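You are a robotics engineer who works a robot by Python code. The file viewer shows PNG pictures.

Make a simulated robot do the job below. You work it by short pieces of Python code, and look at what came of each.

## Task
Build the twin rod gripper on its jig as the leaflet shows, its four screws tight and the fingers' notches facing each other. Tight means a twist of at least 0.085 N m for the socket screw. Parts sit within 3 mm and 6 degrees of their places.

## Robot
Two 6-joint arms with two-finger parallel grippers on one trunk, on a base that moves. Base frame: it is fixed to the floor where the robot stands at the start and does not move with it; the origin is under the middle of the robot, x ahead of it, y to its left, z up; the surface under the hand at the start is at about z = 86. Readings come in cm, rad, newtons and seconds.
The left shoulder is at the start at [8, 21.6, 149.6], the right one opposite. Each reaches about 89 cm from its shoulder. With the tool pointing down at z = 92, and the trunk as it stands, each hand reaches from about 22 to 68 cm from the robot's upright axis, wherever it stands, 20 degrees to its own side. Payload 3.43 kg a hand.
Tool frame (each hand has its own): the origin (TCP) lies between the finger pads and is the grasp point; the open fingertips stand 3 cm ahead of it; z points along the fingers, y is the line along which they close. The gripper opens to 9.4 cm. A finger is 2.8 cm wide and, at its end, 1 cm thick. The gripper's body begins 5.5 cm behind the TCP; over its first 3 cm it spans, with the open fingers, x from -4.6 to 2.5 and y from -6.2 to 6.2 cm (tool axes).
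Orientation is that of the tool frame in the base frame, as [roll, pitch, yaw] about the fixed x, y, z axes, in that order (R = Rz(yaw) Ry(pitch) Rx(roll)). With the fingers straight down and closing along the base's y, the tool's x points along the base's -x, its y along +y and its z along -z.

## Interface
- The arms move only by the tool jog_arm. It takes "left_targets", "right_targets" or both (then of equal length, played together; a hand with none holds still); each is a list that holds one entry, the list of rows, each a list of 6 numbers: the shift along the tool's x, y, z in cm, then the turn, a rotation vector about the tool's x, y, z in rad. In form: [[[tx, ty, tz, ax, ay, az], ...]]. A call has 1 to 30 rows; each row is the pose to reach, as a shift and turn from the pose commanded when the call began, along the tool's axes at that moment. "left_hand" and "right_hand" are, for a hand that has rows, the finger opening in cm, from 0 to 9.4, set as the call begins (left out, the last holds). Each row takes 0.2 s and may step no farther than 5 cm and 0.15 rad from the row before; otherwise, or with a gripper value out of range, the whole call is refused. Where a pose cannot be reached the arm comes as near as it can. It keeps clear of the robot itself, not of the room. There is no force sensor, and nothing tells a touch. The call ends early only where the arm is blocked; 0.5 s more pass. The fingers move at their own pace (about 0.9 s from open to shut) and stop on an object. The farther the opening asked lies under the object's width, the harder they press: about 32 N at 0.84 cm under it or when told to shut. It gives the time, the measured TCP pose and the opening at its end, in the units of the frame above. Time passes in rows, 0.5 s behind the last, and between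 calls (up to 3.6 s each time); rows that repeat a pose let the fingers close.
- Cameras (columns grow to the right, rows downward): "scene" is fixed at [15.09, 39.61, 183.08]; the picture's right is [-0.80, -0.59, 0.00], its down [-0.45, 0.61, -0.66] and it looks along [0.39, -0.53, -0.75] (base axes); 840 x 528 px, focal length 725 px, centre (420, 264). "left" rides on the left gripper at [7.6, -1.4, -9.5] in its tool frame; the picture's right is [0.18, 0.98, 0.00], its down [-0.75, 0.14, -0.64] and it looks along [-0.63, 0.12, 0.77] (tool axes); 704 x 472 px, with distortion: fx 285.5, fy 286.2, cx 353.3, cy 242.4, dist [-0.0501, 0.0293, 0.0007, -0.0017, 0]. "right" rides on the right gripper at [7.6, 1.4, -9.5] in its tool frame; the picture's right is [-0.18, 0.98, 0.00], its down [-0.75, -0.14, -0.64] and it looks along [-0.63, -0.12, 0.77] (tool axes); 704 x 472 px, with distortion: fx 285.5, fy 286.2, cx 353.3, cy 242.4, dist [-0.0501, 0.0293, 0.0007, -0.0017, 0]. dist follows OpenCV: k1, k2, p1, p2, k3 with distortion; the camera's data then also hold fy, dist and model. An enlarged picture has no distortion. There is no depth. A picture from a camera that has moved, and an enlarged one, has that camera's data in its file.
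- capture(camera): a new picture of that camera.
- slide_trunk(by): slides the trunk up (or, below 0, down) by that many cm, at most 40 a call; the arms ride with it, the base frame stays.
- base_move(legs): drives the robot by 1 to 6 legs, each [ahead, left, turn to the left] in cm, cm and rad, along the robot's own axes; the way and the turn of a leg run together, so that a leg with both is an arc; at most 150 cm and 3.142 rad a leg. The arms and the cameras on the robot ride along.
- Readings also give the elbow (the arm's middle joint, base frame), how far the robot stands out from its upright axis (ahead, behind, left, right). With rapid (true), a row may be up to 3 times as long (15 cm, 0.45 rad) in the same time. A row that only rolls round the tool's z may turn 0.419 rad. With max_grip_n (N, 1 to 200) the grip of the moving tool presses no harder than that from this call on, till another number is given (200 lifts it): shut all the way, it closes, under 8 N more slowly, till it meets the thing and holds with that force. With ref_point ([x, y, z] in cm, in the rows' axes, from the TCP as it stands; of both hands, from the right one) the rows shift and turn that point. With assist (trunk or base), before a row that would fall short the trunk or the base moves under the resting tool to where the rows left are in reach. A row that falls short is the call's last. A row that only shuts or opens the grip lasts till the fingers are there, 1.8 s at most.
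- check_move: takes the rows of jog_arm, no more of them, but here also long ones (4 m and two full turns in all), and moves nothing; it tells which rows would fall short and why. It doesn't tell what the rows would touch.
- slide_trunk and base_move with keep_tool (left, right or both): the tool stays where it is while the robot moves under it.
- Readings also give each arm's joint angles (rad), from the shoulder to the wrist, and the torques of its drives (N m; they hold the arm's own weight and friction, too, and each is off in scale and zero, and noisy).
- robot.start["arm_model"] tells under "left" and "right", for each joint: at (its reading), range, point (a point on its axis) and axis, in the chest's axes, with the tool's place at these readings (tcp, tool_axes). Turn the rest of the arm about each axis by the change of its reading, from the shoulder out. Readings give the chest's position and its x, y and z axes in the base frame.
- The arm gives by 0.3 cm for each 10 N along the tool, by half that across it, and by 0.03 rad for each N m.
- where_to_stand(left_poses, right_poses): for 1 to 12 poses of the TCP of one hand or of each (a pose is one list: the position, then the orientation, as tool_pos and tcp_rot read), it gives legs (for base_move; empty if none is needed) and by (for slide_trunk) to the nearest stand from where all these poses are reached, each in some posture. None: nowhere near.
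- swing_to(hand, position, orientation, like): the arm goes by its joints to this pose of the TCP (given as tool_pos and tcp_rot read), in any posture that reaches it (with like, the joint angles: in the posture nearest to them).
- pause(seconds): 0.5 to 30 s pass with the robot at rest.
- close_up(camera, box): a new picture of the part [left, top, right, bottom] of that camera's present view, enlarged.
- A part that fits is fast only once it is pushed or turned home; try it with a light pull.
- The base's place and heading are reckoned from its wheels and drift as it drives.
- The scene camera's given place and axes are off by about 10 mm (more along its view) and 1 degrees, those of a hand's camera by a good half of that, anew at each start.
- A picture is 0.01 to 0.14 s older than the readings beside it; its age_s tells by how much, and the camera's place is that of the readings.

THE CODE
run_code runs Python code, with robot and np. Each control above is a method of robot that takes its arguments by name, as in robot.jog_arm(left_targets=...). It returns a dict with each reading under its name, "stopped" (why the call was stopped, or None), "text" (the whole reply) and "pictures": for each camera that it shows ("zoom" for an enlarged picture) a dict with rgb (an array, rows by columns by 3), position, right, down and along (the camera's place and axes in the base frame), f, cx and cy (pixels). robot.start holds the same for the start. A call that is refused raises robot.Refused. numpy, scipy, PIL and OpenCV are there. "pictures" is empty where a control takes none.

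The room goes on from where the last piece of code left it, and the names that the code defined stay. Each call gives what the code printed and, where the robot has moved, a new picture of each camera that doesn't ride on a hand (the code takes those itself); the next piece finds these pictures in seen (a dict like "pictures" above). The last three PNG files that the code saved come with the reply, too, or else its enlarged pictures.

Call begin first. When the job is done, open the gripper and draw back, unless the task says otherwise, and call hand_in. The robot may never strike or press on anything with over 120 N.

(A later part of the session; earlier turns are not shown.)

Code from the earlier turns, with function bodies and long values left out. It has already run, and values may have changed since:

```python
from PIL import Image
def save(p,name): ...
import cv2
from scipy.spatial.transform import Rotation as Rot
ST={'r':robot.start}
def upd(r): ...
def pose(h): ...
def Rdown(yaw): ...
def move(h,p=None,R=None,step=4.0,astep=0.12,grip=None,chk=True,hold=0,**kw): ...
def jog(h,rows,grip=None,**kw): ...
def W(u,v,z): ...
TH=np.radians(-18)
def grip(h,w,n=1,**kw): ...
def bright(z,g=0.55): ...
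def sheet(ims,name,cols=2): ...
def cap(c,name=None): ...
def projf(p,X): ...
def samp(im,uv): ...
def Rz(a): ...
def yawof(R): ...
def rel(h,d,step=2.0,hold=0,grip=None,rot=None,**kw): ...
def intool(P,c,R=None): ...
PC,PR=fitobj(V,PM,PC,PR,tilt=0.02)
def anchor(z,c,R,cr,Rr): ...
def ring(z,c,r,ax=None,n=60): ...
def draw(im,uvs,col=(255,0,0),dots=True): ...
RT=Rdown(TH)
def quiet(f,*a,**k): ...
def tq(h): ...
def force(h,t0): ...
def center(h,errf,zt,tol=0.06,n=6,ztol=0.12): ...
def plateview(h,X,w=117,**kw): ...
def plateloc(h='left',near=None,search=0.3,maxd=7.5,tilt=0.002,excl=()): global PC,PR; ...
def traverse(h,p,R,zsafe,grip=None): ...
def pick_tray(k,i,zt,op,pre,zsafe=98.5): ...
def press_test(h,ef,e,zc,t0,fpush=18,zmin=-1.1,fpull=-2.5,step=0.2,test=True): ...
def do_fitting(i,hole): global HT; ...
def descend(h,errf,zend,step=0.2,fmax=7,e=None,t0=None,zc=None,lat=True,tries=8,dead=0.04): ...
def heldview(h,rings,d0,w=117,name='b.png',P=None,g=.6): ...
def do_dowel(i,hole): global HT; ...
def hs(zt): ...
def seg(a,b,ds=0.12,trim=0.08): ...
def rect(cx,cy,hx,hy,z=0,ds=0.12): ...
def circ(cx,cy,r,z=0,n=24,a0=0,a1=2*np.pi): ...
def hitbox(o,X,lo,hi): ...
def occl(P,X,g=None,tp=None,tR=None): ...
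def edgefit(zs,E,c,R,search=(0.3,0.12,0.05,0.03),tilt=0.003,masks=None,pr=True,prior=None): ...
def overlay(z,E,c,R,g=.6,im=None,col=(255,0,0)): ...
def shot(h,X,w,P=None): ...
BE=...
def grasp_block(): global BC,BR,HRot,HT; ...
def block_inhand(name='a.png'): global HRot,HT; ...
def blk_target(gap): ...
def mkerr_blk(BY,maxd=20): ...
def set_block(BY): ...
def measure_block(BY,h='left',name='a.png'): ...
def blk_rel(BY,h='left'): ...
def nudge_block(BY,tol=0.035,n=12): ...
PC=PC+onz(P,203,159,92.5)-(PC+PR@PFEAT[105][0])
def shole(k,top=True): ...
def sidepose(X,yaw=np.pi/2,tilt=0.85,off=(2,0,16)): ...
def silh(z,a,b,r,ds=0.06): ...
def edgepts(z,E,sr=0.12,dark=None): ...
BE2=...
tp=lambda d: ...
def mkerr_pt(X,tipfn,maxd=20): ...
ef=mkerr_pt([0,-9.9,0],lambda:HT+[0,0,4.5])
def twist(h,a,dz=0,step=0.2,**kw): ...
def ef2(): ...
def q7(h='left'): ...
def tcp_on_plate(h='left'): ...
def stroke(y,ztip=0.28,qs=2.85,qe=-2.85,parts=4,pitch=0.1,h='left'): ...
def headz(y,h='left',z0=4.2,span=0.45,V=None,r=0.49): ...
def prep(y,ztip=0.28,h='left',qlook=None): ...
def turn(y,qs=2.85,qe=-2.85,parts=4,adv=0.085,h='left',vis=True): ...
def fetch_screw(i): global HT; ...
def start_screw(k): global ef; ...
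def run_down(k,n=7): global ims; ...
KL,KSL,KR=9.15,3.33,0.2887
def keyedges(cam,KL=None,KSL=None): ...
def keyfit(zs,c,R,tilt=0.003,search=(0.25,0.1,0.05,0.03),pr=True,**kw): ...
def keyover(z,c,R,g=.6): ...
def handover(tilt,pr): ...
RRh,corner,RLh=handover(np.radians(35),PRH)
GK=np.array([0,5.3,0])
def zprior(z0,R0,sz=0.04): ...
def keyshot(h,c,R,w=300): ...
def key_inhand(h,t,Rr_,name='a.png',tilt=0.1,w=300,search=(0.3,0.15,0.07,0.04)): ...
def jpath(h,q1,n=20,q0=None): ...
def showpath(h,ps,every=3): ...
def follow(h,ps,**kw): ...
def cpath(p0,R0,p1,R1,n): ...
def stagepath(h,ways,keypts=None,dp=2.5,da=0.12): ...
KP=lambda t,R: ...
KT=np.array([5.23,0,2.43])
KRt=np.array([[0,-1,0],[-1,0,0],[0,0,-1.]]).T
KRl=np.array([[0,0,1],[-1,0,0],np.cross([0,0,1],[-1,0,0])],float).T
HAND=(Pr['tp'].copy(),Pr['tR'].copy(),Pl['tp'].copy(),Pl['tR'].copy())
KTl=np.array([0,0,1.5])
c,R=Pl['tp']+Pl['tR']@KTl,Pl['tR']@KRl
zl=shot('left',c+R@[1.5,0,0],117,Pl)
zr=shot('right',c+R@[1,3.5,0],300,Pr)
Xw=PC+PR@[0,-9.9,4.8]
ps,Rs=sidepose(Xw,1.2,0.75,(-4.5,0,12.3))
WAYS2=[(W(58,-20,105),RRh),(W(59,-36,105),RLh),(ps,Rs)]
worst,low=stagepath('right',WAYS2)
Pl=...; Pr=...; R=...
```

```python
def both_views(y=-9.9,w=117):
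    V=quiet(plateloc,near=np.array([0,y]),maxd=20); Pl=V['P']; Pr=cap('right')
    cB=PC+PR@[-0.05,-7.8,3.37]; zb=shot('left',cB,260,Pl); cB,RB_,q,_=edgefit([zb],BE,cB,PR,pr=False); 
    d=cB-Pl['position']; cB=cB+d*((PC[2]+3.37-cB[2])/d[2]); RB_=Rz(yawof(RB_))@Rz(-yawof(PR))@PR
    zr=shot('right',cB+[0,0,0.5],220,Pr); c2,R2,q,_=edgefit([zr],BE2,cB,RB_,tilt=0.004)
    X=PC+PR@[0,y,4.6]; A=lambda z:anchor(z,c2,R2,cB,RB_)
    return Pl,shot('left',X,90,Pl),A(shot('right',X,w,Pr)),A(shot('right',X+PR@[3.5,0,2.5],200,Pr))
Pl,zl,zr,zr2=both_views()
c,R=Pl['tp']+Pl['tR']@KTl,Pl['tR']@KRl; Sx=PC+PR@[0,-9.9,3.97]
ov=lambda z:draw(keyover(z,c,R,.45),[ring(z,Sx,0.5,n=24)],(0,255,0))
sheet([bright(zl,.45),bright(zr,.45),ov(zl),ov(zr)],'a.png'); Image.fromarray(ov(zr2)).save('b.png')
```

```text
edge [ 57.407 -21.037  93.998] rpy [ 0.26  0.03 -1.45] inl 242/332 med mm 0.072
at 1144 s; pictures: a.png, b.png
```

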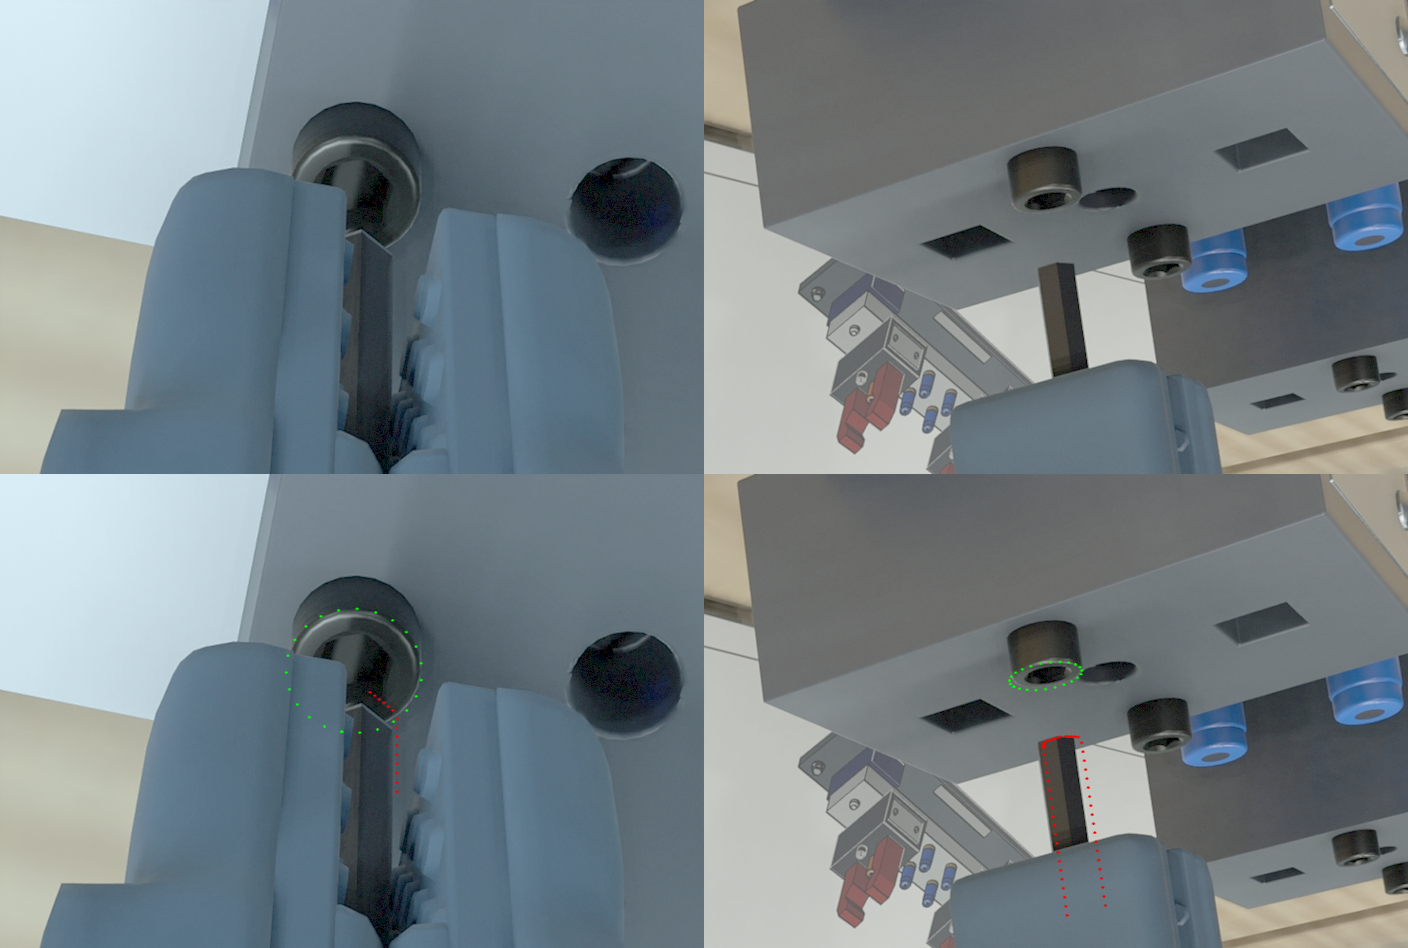

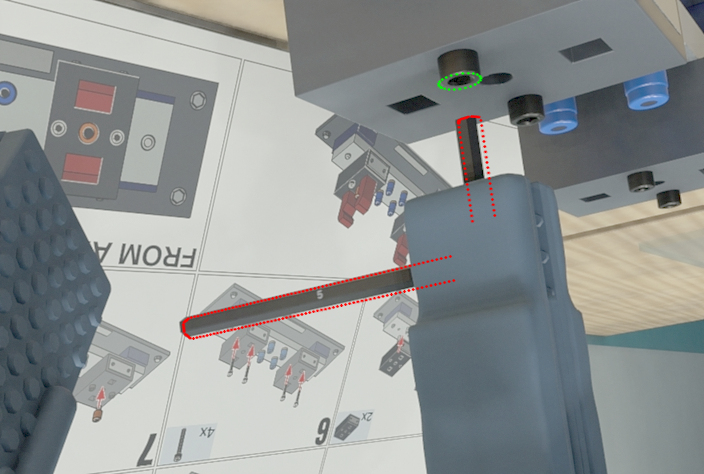

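```python
KR=0.272
def fit_key_left(Pl,zs,KTl,KRl_):
    tp,tR=Pl['tp'],Pl['tR']; c,R=tp+tR@KTl,tR@KRl_
    def pr(c,R):
        t=tR.T@(c-tp); rv=Rot.from_matrix(tR.T@R@KRl.T).as_rotvec(); return np.r_[t[1]/0.02,rv[0]/0.01,rv[2]/0.01,rv[1]/0.1,(t-KTl)/0.3]
    mk=lambda z,X,c_,R_:((X-tp)@tR)[:,2]>3.1 if z['h']=='left' else (((X-tp)@tR)[:,2]>3.9)|(((X-tp)@tR)[:,0]<-2.2)
    c,R,q,_=keyfit(zs,c,R,prior=pr,masks=mk,search=(0.1,0.06,0.04,0.03)); t,Rr_=intool(Pl,c,R)
    print('corner',t,'tip',t+Rr_@[KSL,0,0],'rot',np.degrees(Rot.from_matrix(Rr_@KRl.T).as_rotvec()).round(2)); return t,Rr_,c,R
KTl,KRl2,c,R=fit_key_left(Pl,[zl,zr,zr2],np.array([-0.09,0,1.5]),KRl)
sheet([ov(zl),ov(zr)],'a.png')
def hexangle(z,y,zt=3.93):
    """socket corner direction (mod 60 deg) in the plate frame; z is anchored in the plate frame"""
    g=cv2.GaussianBlur(np.log(z['rgb'].astype(np.float32).mean(2)+6),(0,0),1.0); th=np.radians(np.arange(0,360,2.)); best=[]
    P_=lambda rr:samp(g,projf(z,np.c_[rr*np.cos(th),y+rr*np.sin(th),np.full(len(th),zt)])[None])[0]
    s=np.mean([P_(rr) for rr in (0.262,0.272,0.282)],0); F6=np.sum((s-s.mean())*np.exp(-6j*th))
    return np.degrees(-np.angle(-F6)/6)%60,abs(F6)/len(th)
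def socket_top(z,y,zt=3.93,half=0.6,ppc=280):
    a=(np.arange(int(2*half*ppc))+.5)/ppc-half; X=np.stack([-a[:,None]+0*a[None],y-a[None]+0*a[:,None],np.full((len(a),len(a)),zt)],-1)
    uv=projf(z,X.reshape(-1,3)).reshape(len(a),len(a),2); return samp(bright(z,.4),uv)
r=move('left',PC+PR@[2.0,-7.8,11.3],RT,step=1.5,hold=3)
tops=[]; HEX={}
for y in (-9.9,-5.7):
    z=plateview('left',[0,y,3.9],w=80,maxd=20); HEX[y]=hexangle(z,y); tops.append(socket_top(z,y))
r=move('left',PC+PR@[2.0,7.8,11.3],RT,step=3,hold=3)
for y in (5.7,9.9):
    z=plateview('left',[0,y,3.9],w=80,maxd=20); HEX[y]=hexangle(z,y); tops.append(socket_top(z,y))
print(HEX)
def hexdraw(im,a):
    im=im.copy(); n=im.shape[0]
    for k in range(6):
        t=np.radians(a+60*k); cv2.circle(im,(int(n/2-0.36*280*np.sin(t)),int(n/2-0.36*280*np.cos(t))),3,(255,0,0),-1)
    return im
sheet([hexdraw(t,HEX[y][0]) for t,y in zip(tops,HEX)],'b.png',4)
```

```text
edge [ 57.466 -22.992  98.747] rpy [-150.7    89.94  119.18] inl 209/211 med mm 0.039
corner [-0.107 -0.006  1.531] tip [-0.101  0.008  4.861] rot [-0.23  0.1   0.17]
{-9.9: (np.float64(2.1852697668915075), np.float64(0.02128372554062533)), -5.7: (np.float64(19.968983809382138), np.float64(0.12156965512315422)), 5.7: (np.float64(0.7935811133272149), np.float64(0.06650890402566878)), 9.9: (np.float64(22.566342567261636), np.float64(0.15182509197384378))}
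at 1148 s; pictures: scene, a.png, b.png
```

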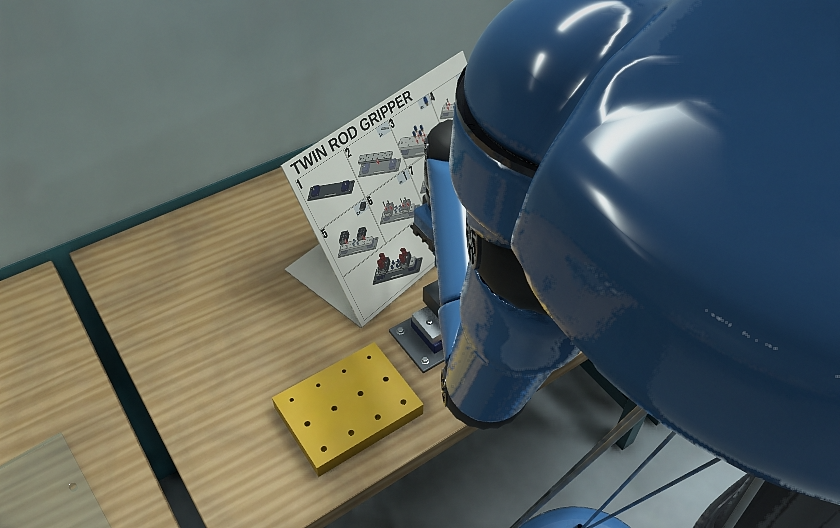

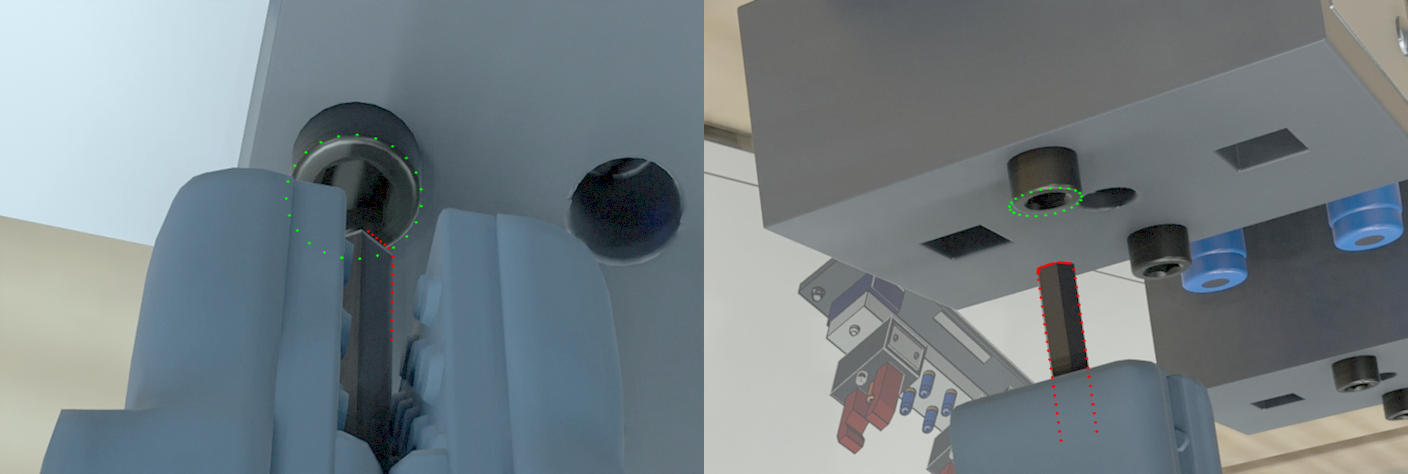

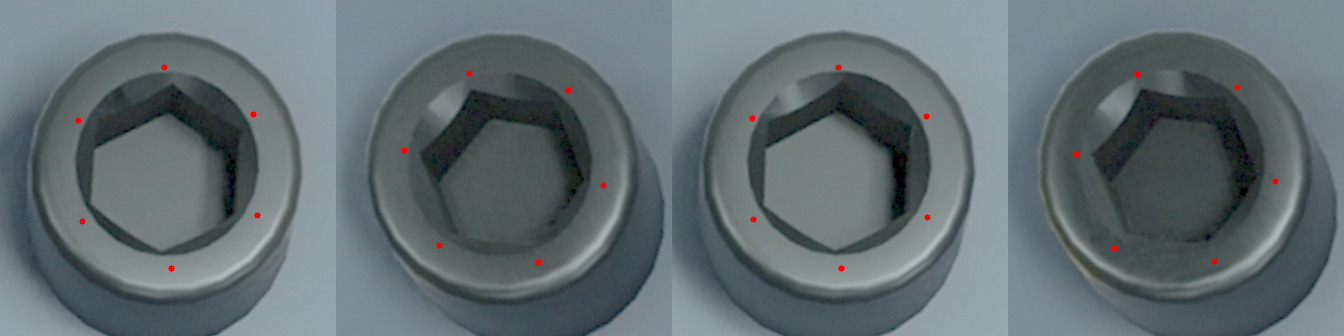

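```python
r=move('right',W(53,-40,101),Rdown(TH+1.2)); r=move('right',W(53,-44,101),RT,astep=0.14)
HEXA={-9.9:-3.1,-5.7:22.,5.7:-1.4,9.9:23.3}; KTIP=KTl+KRl2@[KSL,0,0]
def tq7avg(n=10,h='left'):
    v=[]
    for k in range(n): upd(robot.pause(seconds=0.5)); v.append(tq(h)[5])
    return np.mean(v),np.std(v)
def key_in(y,ang):
    global ef
    Rk=Rdown(yawof(PR)+np.radians(ang)); p,R=pose('left')
    if p[2]<PC[2]+10.2: rel('left',[0,0,PC[2]+10.5-p[2]],step=0.7)
    r=move('left',PC+PR@[0,y,3.97+1.6]-Rk@KTIP,Rk,step=2.5,hold=3); assert not r['stopped']
    ef=mkerr_pt([0,y,3.97],lambda:KTIP)
    e=center('left',ef,0.25,tol=0.055,n=8)
    e,zc,t0=descend('left',ef,-0.55,step=0.1,e=e,fmax=5,dead=0.035,tries=5)
    print('yaw',np.degrees(yawof(ef.P['tR']@np.diag([-1.,1,-1]))-yawof(PR)))
    Image.fromarray(bright(shot('left',PC+PR@[0,y,4.2],90),.45)).save('a.png'); return e,zc,t0
e,zc,t0=key_in(-9.9,-3.1)
```

```text
off [-0.12  -0.234  1.567]
  off [0.12  0.157 0.207]
  off [0.068 0.034 0.238]
  off [ 0.036 -0.062  0.303]
  off [-0.009 -0.001  0.321]
  cmd 0.22 [0.074 0.051 0.193] lag -0.03 F [-0.3  0.1  1. ]
  cmd 0.12 [ 0.024 -0.043  0.15 ] lag 0.03 F [-0.3  0.2  0.2]
  cmd 0.02 [-0.008 -0.027  0.023] lag 0.00 F [-0.2  0.1  0.8]
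  cmd -0.08 [ 0.042  0.054 -0.035] lag 0.04 F [-0.3  0.6  1. ]
  cmd -0.18 [-0.039  0.019 -0.176] lag 0.00 F [-0.4  0.6  0.4]
  cmd -0.28 [-0.032  0.013 -0.343] lag -0.06 F [-0.2  0.6  0.1]
  cmd -0.38 [-0.019  0.011 -0.353] lag 0.03 F [-0.5  0.3  1.6]
  cmd -0.48 [-0.021  0.009 -0.346] lag 0.13 F [-1.2  1.4  4. ]
  cmd -0.55 [-0.018  0.009 -0.353] lag 0.20 F [-1.5  1.7  6.5]
yaw -3.1457580204735227
at 1162 s; pictures: scene, a.png
```

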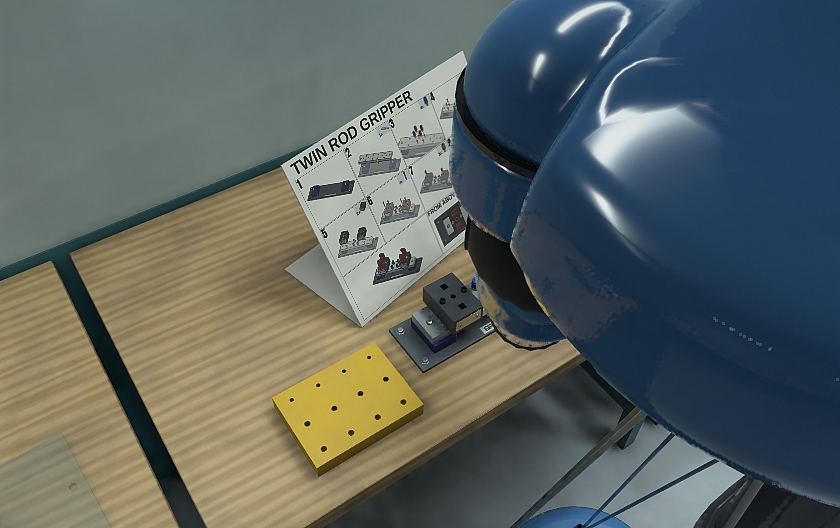

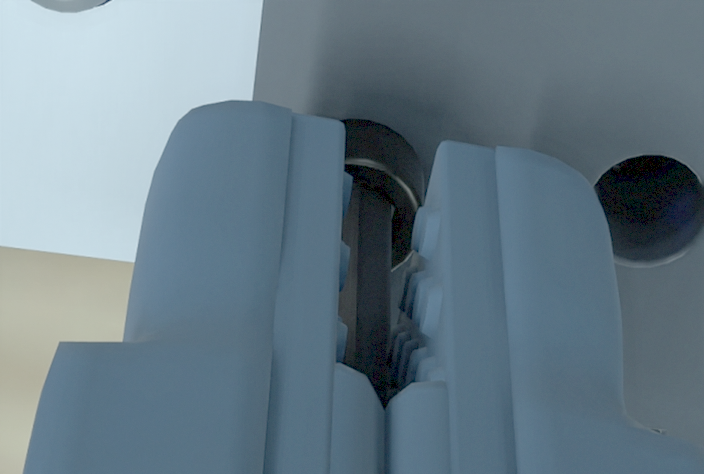

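```python
def kturn(a): return jog('left',[[0,0,0,0,0,a*k/2] for k in (1,2)],ref_point=[float(x) for x in KTIP])
rel('left',[0,0,0.07])
kturn(0.03); b0,s=tq7avg(20); print('base %.3f sd %.3f'%(b0,s)); ang=0.03
for k in range(14):
    kturn(0.05); ang+=0.05; m,s=tq7avg(10); e=ef2()
    print('ang %.1f torque %.3f'%(np.degrees(ang),b0-m),'grip',ST['r']['left_grip_width'],e,force('left',t0).round(1))
    if b0-m>0.15: break
```

```text
base 0.082 sd 0.012
ang 4.6 torque 0.001 grip 0.44 [-0.024  0.009 -0.348] [-0.9  1.5  5.3]
ang 7.4 torque 0.022 grip 0.44 [-0.026  0.024 -0.364] [-0.4 -1.5  5.8]
ang 10.3 torque 0.170 grip 0.45 [-0.02   0.01  -0.376] [-1.5 -0.8  5.7]
at 1190 s; pictures: scene, 3397_zoom.png, 3410_zoom.png, 3423_zoom.png
```

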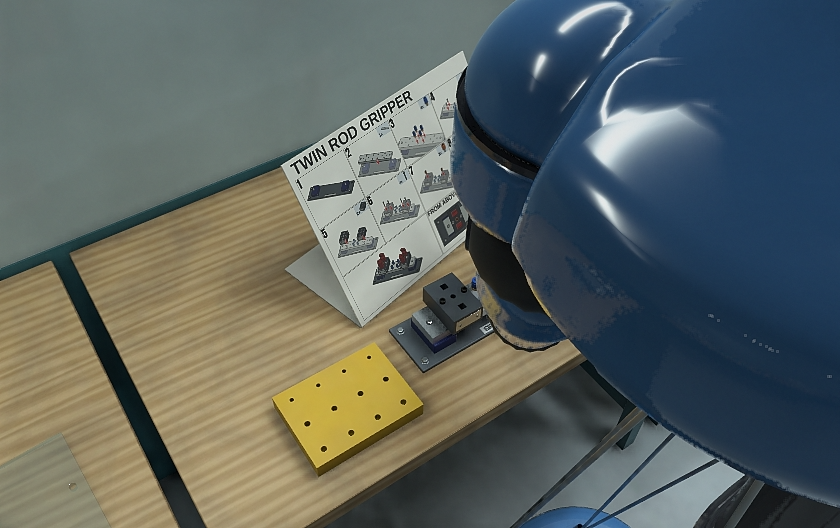

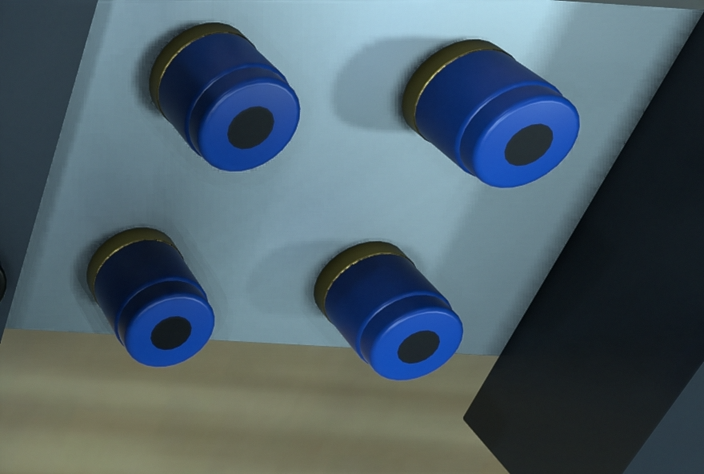

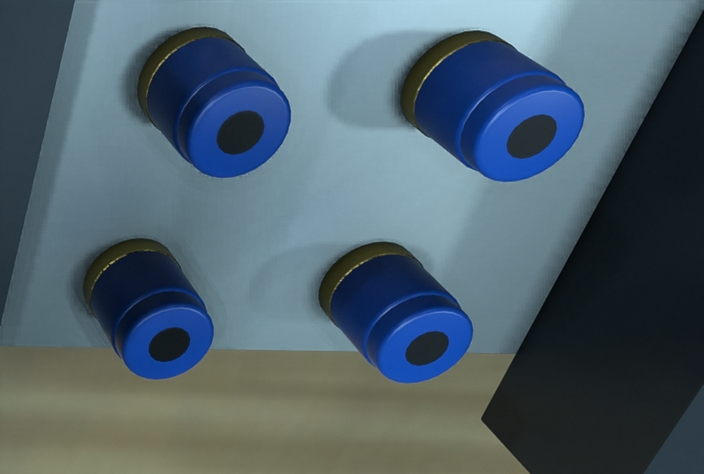

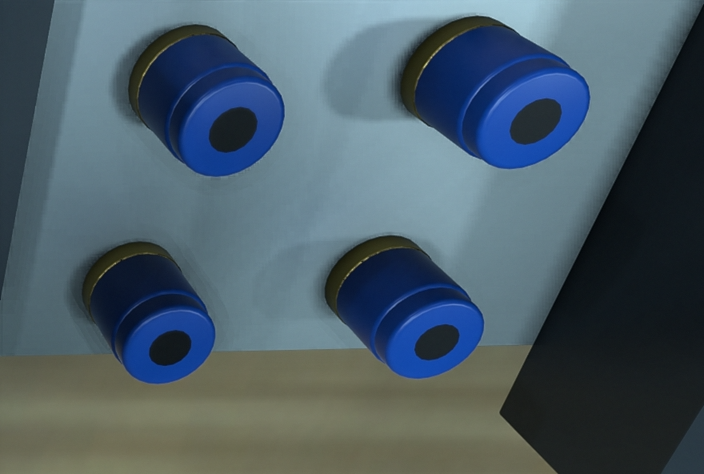

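```python
for k in range(2):
    kturn(0.012); ang+=0.012; m,s=tq7avg(10); print('ang %.1f torque %.3f'%(np.degrees(ang),b0-m),'grip',ST['r']['left_grip_width'],ef2())
    if b0-m>0.21: break
def unload():
    global ang
    for k in range(8):
        kturn(-0.03); ang-=0.03; m,s=tq7avg(5); print('  back %.1f torque %.3f'%(np.degrees(ang),b0-m))
        if b0-m<0.02: break
    kturn(-0.03); m,s=tq7avg(5); print('  free torque %.3f'%(b0-m))
    rel('left',[0,0,0.7],step=0.12); rel('left',[0,0,1.5],step=0.5,hold=2)
unload()
def check_tip():
    P=cap('left'); c,R=P['tp']+P['tR']@KTl,P['tR']@KRl2; z=shot('left',c+R@[2.8,0,0],90,P); return keyover(z,c,R,.45)
im=check_tip()
r=move('left',PC+PR@[2.0,-7.8,11.3],RT,step=1.5,hold=3)
z=plateview('left',[0,-9.9,3.9],w=80,maxd=20); Image.fromarray(socket_top(z,-9.9)).save('b.png'); Image.fromarray(im).save('a.png')
```

```text
ang 11.0 torque 0.164 grip 0.45 [-0.019  0.014 -0.367]
ang 11.7 torque 0.168 grip 0.45 [-0.014  0.013 -0.373]
  back 10.0 torque 0.038
  back 8.3 torque 0.016
  free torque 0.012
at 1216 s; pictures: scene, b.png, a.png
```

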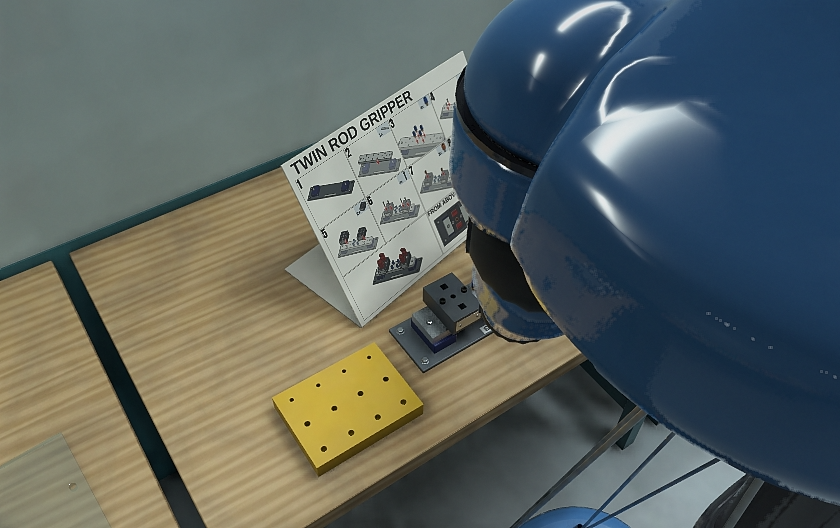

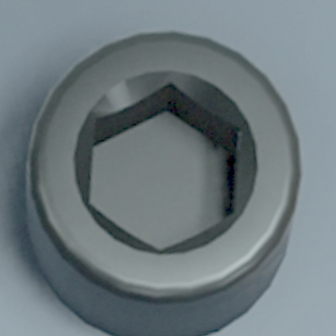

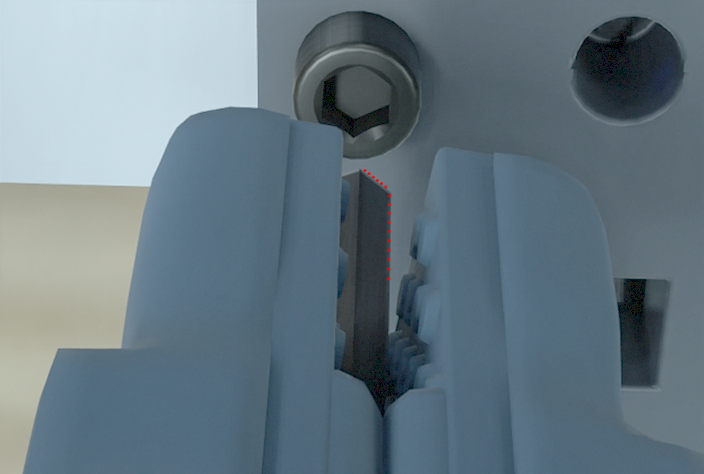

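```python
def edge_angle(im,a,b):
    g=cv2.GaussianBlur(im.astype(np.float32).mean(2),(0,0),1.2); a,b=np.array(a,float),np.array(b,float); t=(b-a)/np.linalg.norm(b-a); n=np.array([-t[1],t[0]])
    ss=np.linspace(0.15,0.85,30)*np.linalg.norm(b-a); o=np.arange(-6,6,0.1); Q=a+ss[:,None,None]*t+o[None,:,None]*n
    d=np.abs(samp(g,Q+n*0.7)-samp(g,Q-n*0.7)); w=d**6; off=(w*o).sum(1)/w.sum(1); k=np.polyfit(ss,off,1)[0]
    return np.degrees(np.arctan2(t[1],t[0])+np.arctan(k))
after=socket_top(z,-9.9)
for a,b in [((88,206),(163,252)),((163,252),(234,214)),((93,148),(167,111)),((93,148),(88,206))]:
    print('%.2f %.2f'%(edge_angle(tops[0],a,b),edge_angle(after,a,b)))
sheet([tops[0],after],'a.png')
```

```text
33.83 33.23
-28.65 -27.78
-25.91 -26.31
94.04 93.54
at 1216 s; pictures: a.png
```

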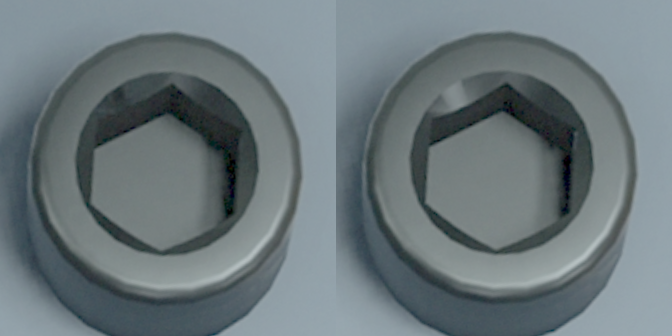

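```python
def tighten(y):
    global ang,b0,t0
    e,zc,t0=key_in(y,HEXA[y]); assert e[2]<-0.28
    rel('left',[0,0,0.05]); kturn(0.03); b0,s=tq7avg(12); print('base %.3f sd %.3f'%(b0,s)); ang=0.03; hi=0
    for k in range(22):
        a=0.04 if hi<0.05 else 0.02
        kturn(a); ang+=a; m,s=tq7avg(6); hi=max(hi,b0-m); e=ef2()
        print('ang %.1f torque %.3f'%(np.degrees(ang),b0-m),'q7',q7(),'grip',ST['r']['left_grip_width'],e)
        if b0-m>0.175 or (e is not None and e[2]>-0.22): break
    m,s=tq7avg(10); print('HOLD %.3f'%(b0-m)); unload()
    im=check_tip(); Image.fromarray(im).save('a.png')
tighten(-5.7)
```

```text
off [-0.235 -0.007  1.721]
  off [-0.037 -0.014  0.184]
  cmd 0.08 [-0.046 -0.021  0.198] lag 0.11 F [ 0.1  0.3 -0.1]
  cmd -0.02 [-0.107  0.034  0.045] lag 0.06 F [-0.3  0.7  0.6]
  cmd -0.12 [-0.009 -0.049 -0.072] lag 0.04 F [-0.1  0.4  0.8]
  cmd -0.22 [ 0.007  0.007 -0.098] lag 0.12 F [-1.9  0.7  3.5]
  cmd -0.32 [-0.004  0.003 -0.105] lag 0.21 F [-3.5  0.   7.3]
  cmd -0.42 [-0.016  0.005 -0.315] lag 0.10 F [-2.4 -1.4  1.7]
  cmd -0.52 [-0.013  0.011 -0.373] lag 0.14 F [-2.4  1.9  4.1]
  cmd -0.55 [-0.017  0.006 -0.351] lag 0.20 F [-2.5  0.3  2.6]
yaw 22.208581160304032
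base 0.074 sd 0.013
ang 4.0 torque -0.003 q7 1.1 grip 0.45 [-0.017  0.017 -0.35 ]
ang 6.3 torque 0.008 q7 1.058 grip 0.45 [-0.021  0.01  -0.363]
ang 8.6 torque 0.088 q7 1.021 grip 0.45 [-0.026  0.008 -0.35 ]
ang 9.7 torque 0.113 q7 0.998 grip 0.45 [-0.021  0.01  -0.355]
ang 10.9 torque 0.068 q7 0.984 grip 0.45 [-0.021  0.008 -0.349]
ang 12.0 torque 0.136 q7 0.96 grip 0.45 [-0.019  0.007 -0.348]
ang 13.2 torque 0.146 q7 0.944 grip 0.45 [-0.015  0.006 -0.355]
ang 14.3 torque 0.106 q7 0.925 grip 0.45 [-0.012  0.002 -0.357]
ang 15.5 torque 0.121 q7 0.904 grip 0.45 [-0.015  0.011 -0.356]
ang 16.6 torque 0.151 q7 0.88 grip 0.45 [-0.014  0.012 -0.361]
ang 17.8 torque 0.134 q7 0.864 grip 0.45 [-0.012  0.006 -0.364]
ang 18.9 torque 0.158 q7 0.843 grip 0.45 [-0.016  0.015 -0.359]
ang 20.1 torque 0.141 q7 0.822 grip 0.45 [-0.014  0.01  -0.36 ]
ang 21.2 torque 0.181 q7 0.806 grip 0.45 [-0.014  0.007 -0.363]
HOLD 0.164
  back 19.5 torque 0.080
  back 17.8 torque 0.008
  free torque 0.018
at 1298 s; pictures: scene, a.png
```

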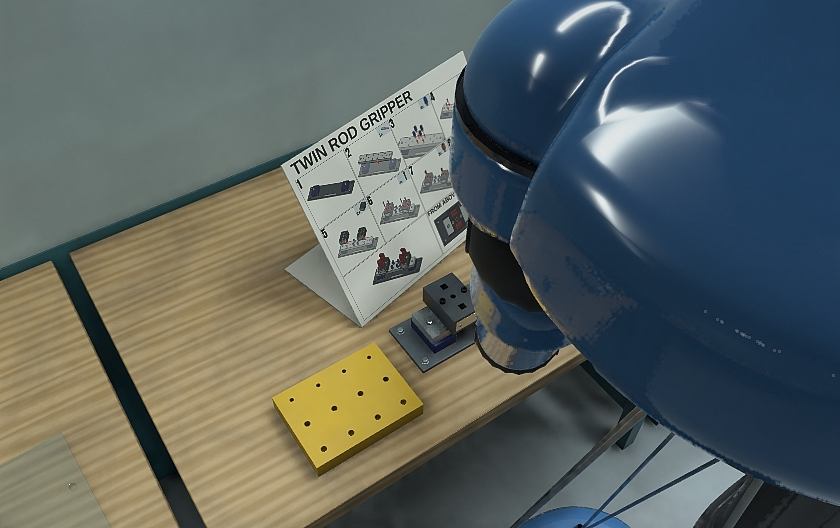

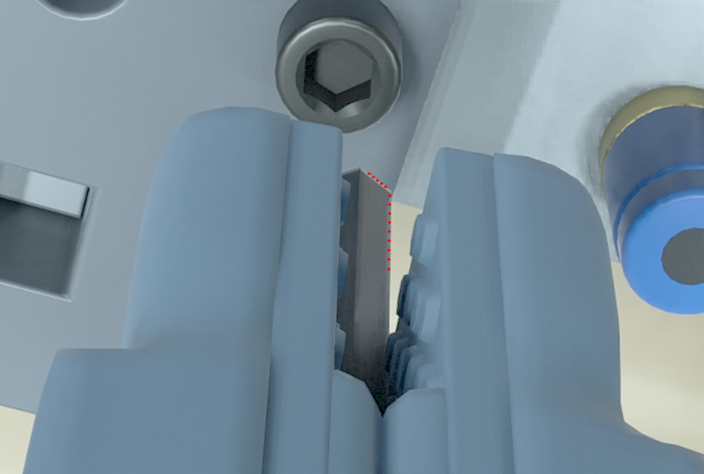

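```python
tighten(5.7)
tighten(9.9)
```

```text
off [ 0.139 -0.099  1.547]
  off [-0.15   0.022  0.148]
  off [-0.04  -0.049  0.321]
  off [0.043 0.036 0.273]
  off [-0.031  0.087  0.238]
  off [ 0.025 -0.082  0.207]
  off [ 0.005 -0.062  0.206]
  off [-0.072  0.001  0.163]
  off* [ 0.042 -0.078  0.333]
  cmd 0.23 [-0.029 -0.017  0.191] lag -0.04 F [-0.1  0.   0.6]
  cmd 0.13 [0.044 0.056 0.126] lag -0.01 F [-0.5  0.4  0.3]
  cmd 0.03 [-0.002 -0.072 -0.011] lag -0.04 F [-0.1 -0.3  0.3]
  cmd -0.07 [-0.074 -0.015 -0.057] lag 0.01 F [ 0.3  0.1 -0.9]
  cmd -0.17 [ 0.004  0.008 -0.108] lag 0.06 F [-1.7 -0.1  1.8]
  cmd -0.27 [ 0.005  0.006 -0.113] lag 0.15 F [-1.6  0.4  3.3]
  cmd -0.37 [-0.002  0.014 -0.344] lag 0.02 F [-3.  -0.5  2. ]
  cmd -0.47 [-0.002  0.015 -0.351] lag 0.12 F [-2.2 -2.   4.1]
  cmd -0.55 [-0.004  0.017 -0.344] lag 0.21 F [-2.8 -1.4  6.6]
yaw -1.508273050310022
base 0.069 sd 0.014
ang 4.0 torque -0.011 q7 0.482 grip 0.43 [-0.     0.022 -0.356]
ang 6.3 torque -0.004 q7 0.449 grip 0.43 [-0.011  0.017 -0.358]
ang 8.6 torque 0.061 q7 0.41 grip 0.43 [-0.008  0.016 -0.368]
ang 9.7 torque 0.158 q7 0.387 grip 0.43 [-0.009  0.013 -0.366]
ang 10.9 torque 0.167 q7 0.367 grip 0.43 [-0.01   0.008 -0.355]
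ang 12.0 torque 0.213 q7 0.349 grip 0.43 [-0.014  0.008 -0.358]
HOLD 0.165
  back 10.3 torque 0.041
  back 8.6 torque 0.003
  free torque -0.013
  off [-0.064  0.058  1.626]
  off [-0.151  0.021  0.249]
  off [0.011 0.037 0.224]
  cmd 0.12 [ 0.104 -0.029  0.196] lag 0.07 F [-0.5 -0.3 -0.2]
  cmd 0.02 [0.029 0.017 0.051] lag 0.03 F [-0.8 -0.3  0.8]
  cmd -0.08 [-0.019 -0.073 -0.029] lag 0.05 F [-0.9  0.3  0.6]
  cmd -0.18 [ 0.005 -0.075 -0.056] lag 0.12 F [-0.4 -0.3  0.5]
  cmd -0.28 [-0.009  0.015 -0.165] lag 0.11 F [-0.7 -1.3  1.3]
  cmd -0.38 [-0.005  0.015 -0.325] lag 0.05 F [-3.2 -2.9  1.9]
  cmd -0.48 [-0.007  0.013 -0.368] lag 0.11 F [-1.7 -0.3  2.2]
  cmd -0.55 [-0.007  0.014 -0.37 ] lag 0.18 F [-1.5  0.6  4.8]
yaw 23.3933936942659
base 0.085 sd 0.021
ang 4.0 torque 0.017 q7 0.829 grip 0.43 [-0.016  0.002 -0.369]
ang 6.3 torque 0.040 q7 0.785 grip 0.43 [-0.022  0.012 -0.367]
ang 8.6 torque 0.110 q7 0.754 grip 0.43 [-0.013  0.005 -0.374]
ang 9.7 torque 0.158 q7 0.733 grip 0.43 [-0.009  0.005 -0.372]
ang 10.9 torque 0.093 q7 0.709 grip 0.43 [-0.016  0.005 -0.366]
ang 12.0 torque 0.108 q7 0.689 grip 0.43 [-0.019  0.008 -0.357]
ang 13.2 torque 0.147 q7 0.67 grip 0.43 [-0.014  0.009 -0.36 ]
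ang 14.3 torque 0.118 q7 0.649 grip 0.43 [-0.01   0.007 -0.362]
ang 15.5 torque 0.093 q7 0.632 grip 0.43 [-0.004  0.001 -0.374]
ang 16.6 torque 0.110 q7 0.613 grip 0.43 [-0.008  0.009 -0.364]
ang 17.8 torque 0.168 q7 0.59 grip 0.43 [ 0.001  0.01  -0.366]
ang 18.9 torque 0.172 q7 0.572 grip 0.43 [ 0.001  0.006 -0.357]
ang 20.1 torque 0.157 q7 0.553 grip 0.43 [ 0.003  0.008 -0.366]
ang 21.2 torque 0.170 q7 0.531 grip 0.43 [ 0.001  0.006 -0.365]
ang 22.3 torque 0.148 q7 0.51 grip 0.43 [-0.     0.007 -0.37 ]
ang 23.5 torque 0.187 q7 0.489 grip 0.43 [-0.001  0.009 -0.363]
HOLD 0.168
  back 21.8 torque 0.043
  back 20.1 torque 0.029
  back 18.3 torque -0.019
  free torque -0.027
at 1450 s; pictures: scene, a.png
```

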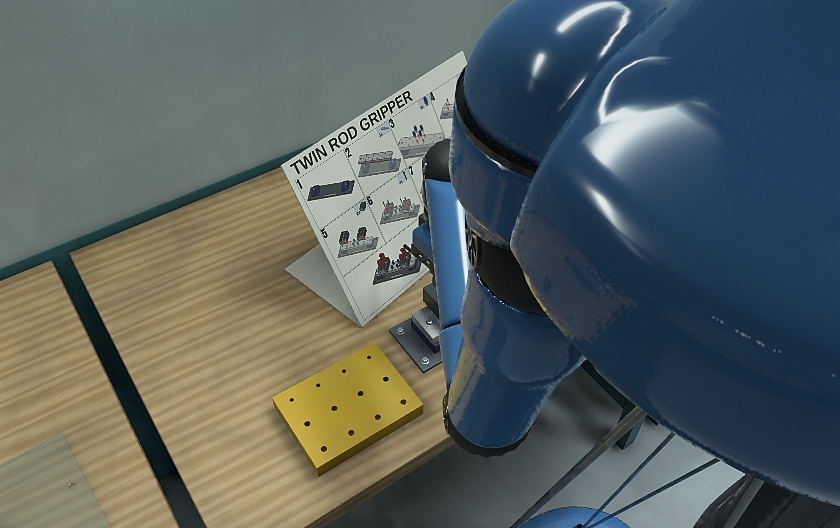

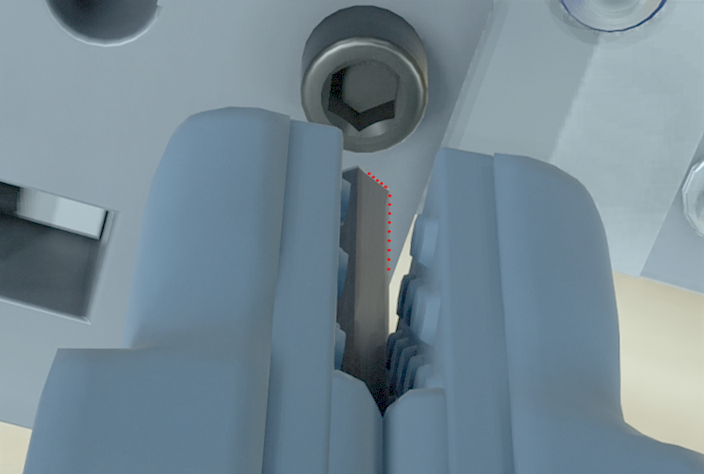

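```python
def socket_survey():
    out=[]
    for BY in (7.8,-7.8):
        r=move('left',PC+PR@[2.0,BY,11.3],RT,step=3,hold=3)
        for y in (BY+2.1,BY-2.1):
            z=plateview('left',[0,y,3.9],w=80,maxd=20); out.append(socket_top(z,y)); print(y,hexangle(z,y),headz(y,z0=4.0,span=0.2)[0])
    return out[::-1]
tops2=socket_survey(); sheet(tops+tops2,'a.png',4)
```

```text
9.9 (np.float64(11.603054121442344), np.float64(0.13299286456663625)) 3.9049999999999976
5.699999999999999 (np.float64(59.81751086556246), np.float64(0.07627358287835544)) 3.9099999999999975
-5.699999999999999 (np.float64(13.009984506630277), np.float64(0.13159722667943816)) 3.8999999999999977
-9.9 (np.float64(3.206481023921102), np.float64(0.07871017702174093)) 3.9149999999999974
at 1453 s; pictures: scene, a.png
```

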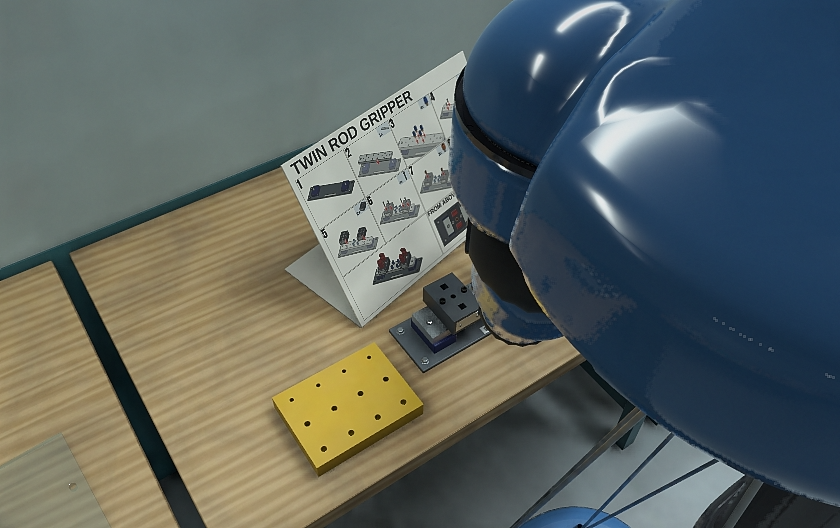

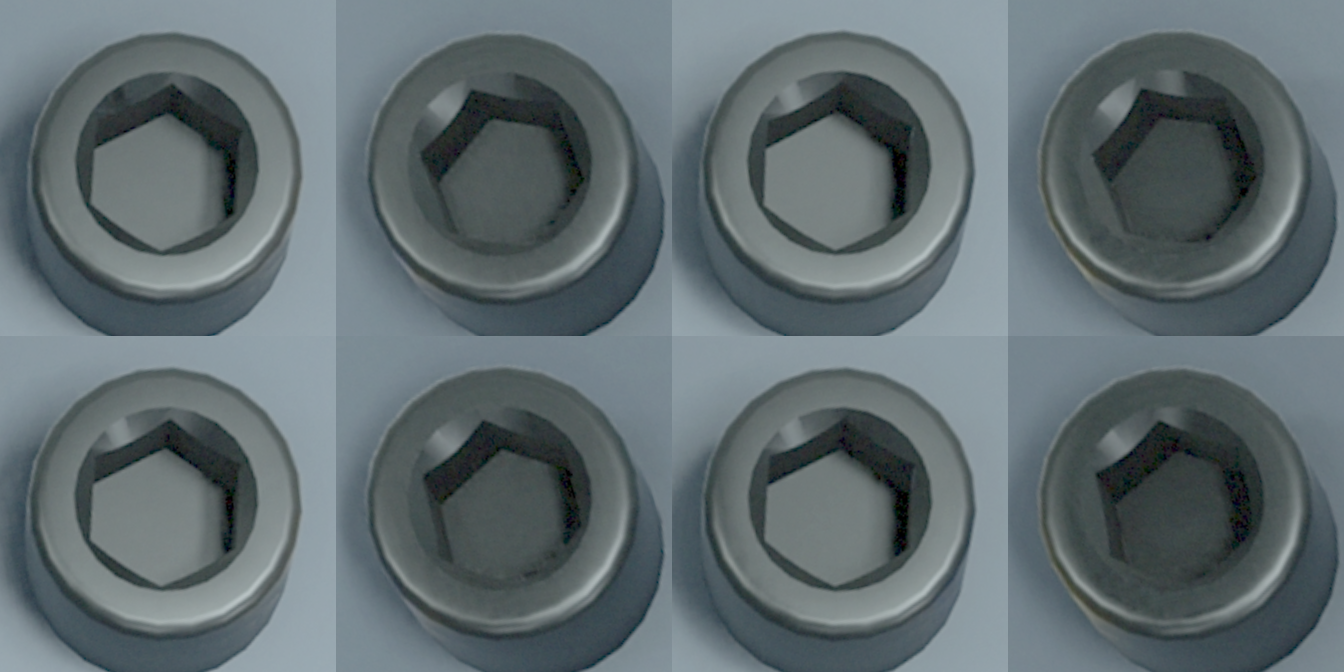

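```python
r=move('left',W(56,-6,102),RT,step=3); r=move('left',HAND[2],HAND[3],step=2,astep=0.1,hold=2)
pre=HAND[0]-4*HAND[1][:,2]
WAYS3=[(W(59,-38,105),RLh),(W(58,-20,105),RRh),(pre,HAND[1])]
worst,low=stagepath('right',WAYS3)
assert worst<0.02 and low>96
for p,R in WAYS3:
    r=move('right',p,R,step=2.5,astep=0.1,hold=2); assert not r['stopped']
Pr=cap('right','a.png'); Pl=cap('left'); c,R=Pl['tp']+Pl['tR']@KTl,Pl['tR']@KRl2
zr=shot('right',c+R@[1,3.5,0],300,Pr); Image.fromarray(keyover(zr,c,R,.5)).save('b.png'); t,Rr_=intool(Pr,c,R); print(t,t+Rr_@GK,Rr_)
```

```text
[ 59. -38. 105.] [ 0.41 -0.24  0.    2.2   0.24 -1.4  -0.39] worst 0.000 low 98.0 q5max 1.96
[ 58. -20. 105.] [ 0.35  0.06  0.    1.37  1.52 -1.93 -0.76] worst 0.000 low 98.0 q5max 1.96
[ 60.8 -12.1 104.1] [ 0.12  0.09  0.    1.3   1.55 -1.7  -0.8 ] worst 0.000 low 97.6 q5max 1.96
[5.002 0.025 6.252] [-0.298  0.005  6.228] [[ 0.004 -1.     0.005]
 [-1.    -0.004 -0.014]
 [ 0.014 -0.004 -1.   ]]
at 1463 s; pictures: scene, a.png, b.png
```

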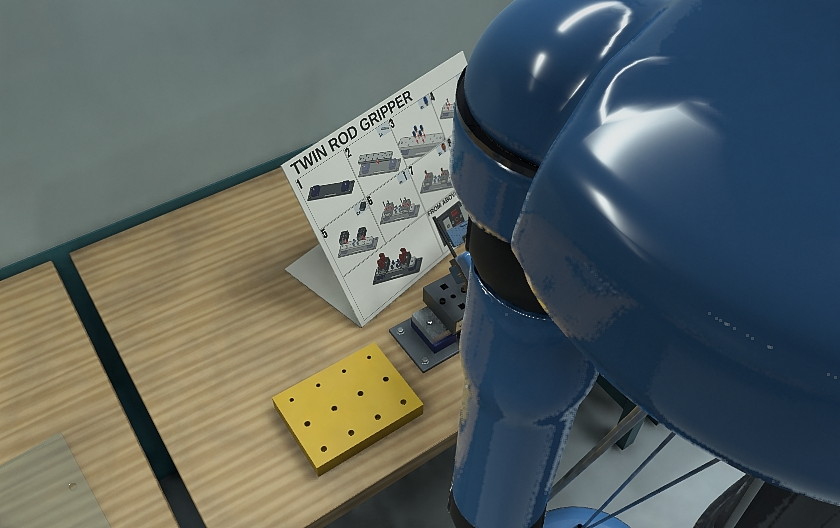

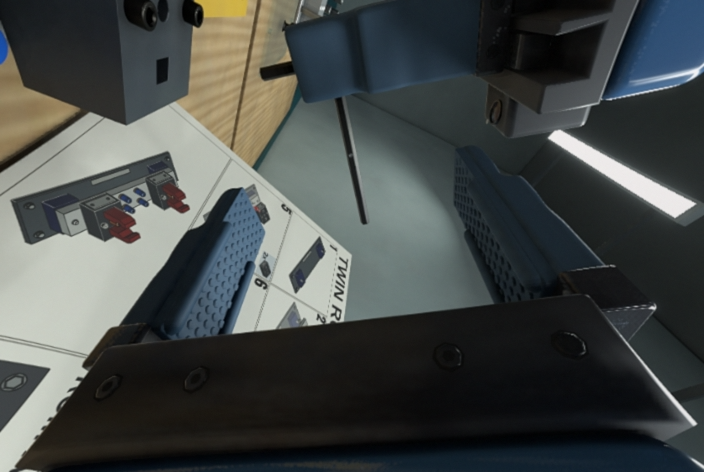

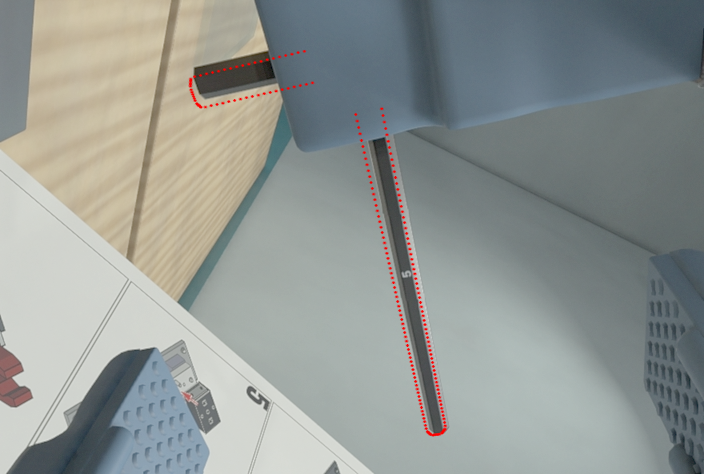

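```python
grip('right',2.4)
jog('right',[[-0.12,0.12,3.85*k/5,0,0,0] for k in (0,1,2,3,4,5,5,5)])
Pr=cap('right'); Pl=cap('left'); c,R=Pr['tp']+Pr['tR']@KT,Pr['tR']@KRt
zr=keyshot('right',c,R); zl=shot('left',Pr['tp']+Pr['tR']@[0,0,2.4],160,Pl)
sheet([keyover(zr,c,R,.5),bright(zl,.5)],'a.png'); print(intool(Pr,Pl['tp']+Pl['tR']@KTl))
```

```text
[ 5.313 -0.108  2.45 ]
at 1466 s; pictures: scene, a.png
```

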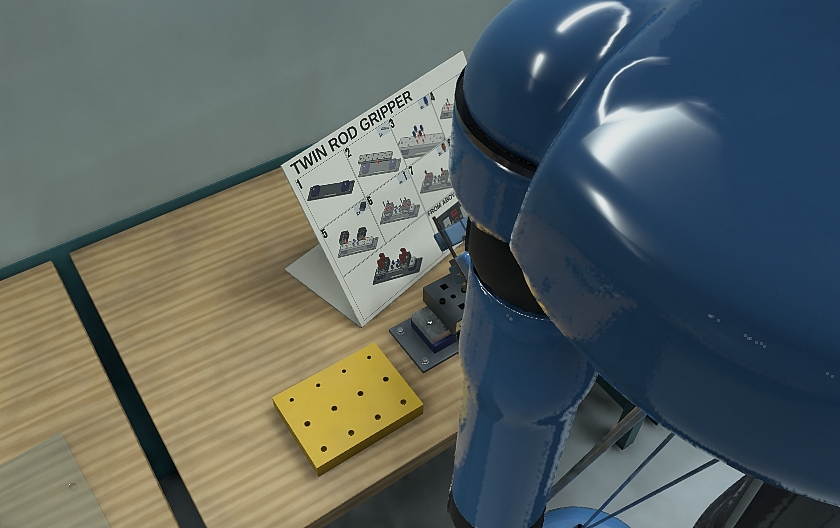

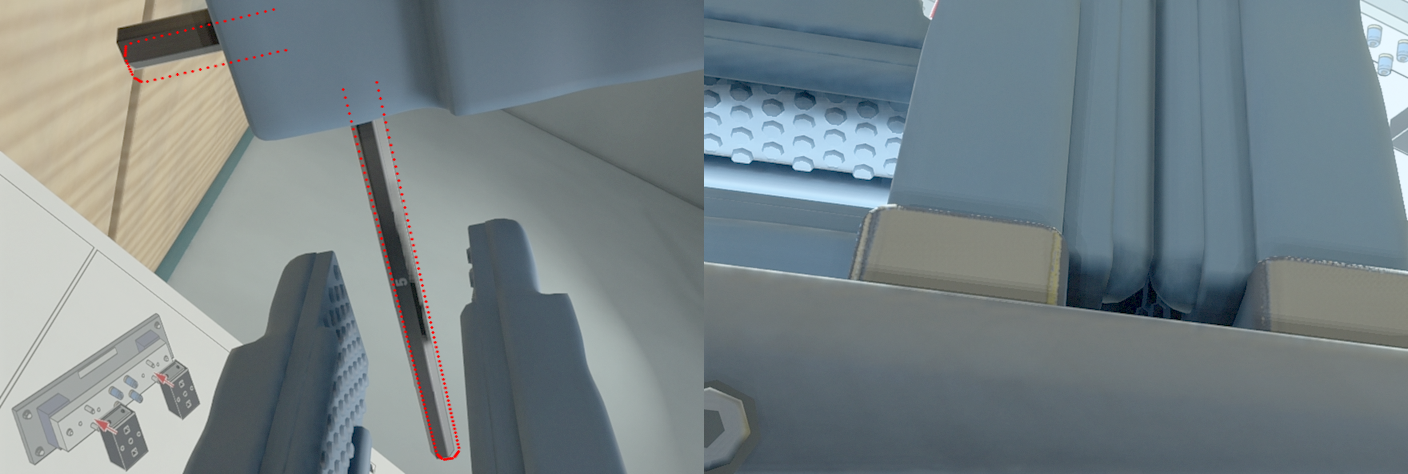

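```python
jog('right',[[0.12,-0.03,0,0,0,0]]*3)
print(grip('right',1.0),grip('right',0)); print(grip('left',2.4))
jog('left',[[0,0,-k,0,0,0] for k in (0.7,1.5,2.5,3.5,4.5,4.5)])
r=move('left',W(53,12,106),RLh,step=2.5); r=move('left',W(53,16,101),RT,grip=9.4)
print(ST['r']['right_grip_width']); z=keyshot('right',*[ (lambda P:(P['tp']+P['tR']@KT,P['tR']@KRt))(cap('right'))][0]); Image.fromarray(keyover(z,z['tp']+z['tR']@KT,z['tR']@KRt,.5)).save('a.png')
```

```text
1.04 0.46
2.43
0.46
at 1474 s; pictures: scene, a.png
```

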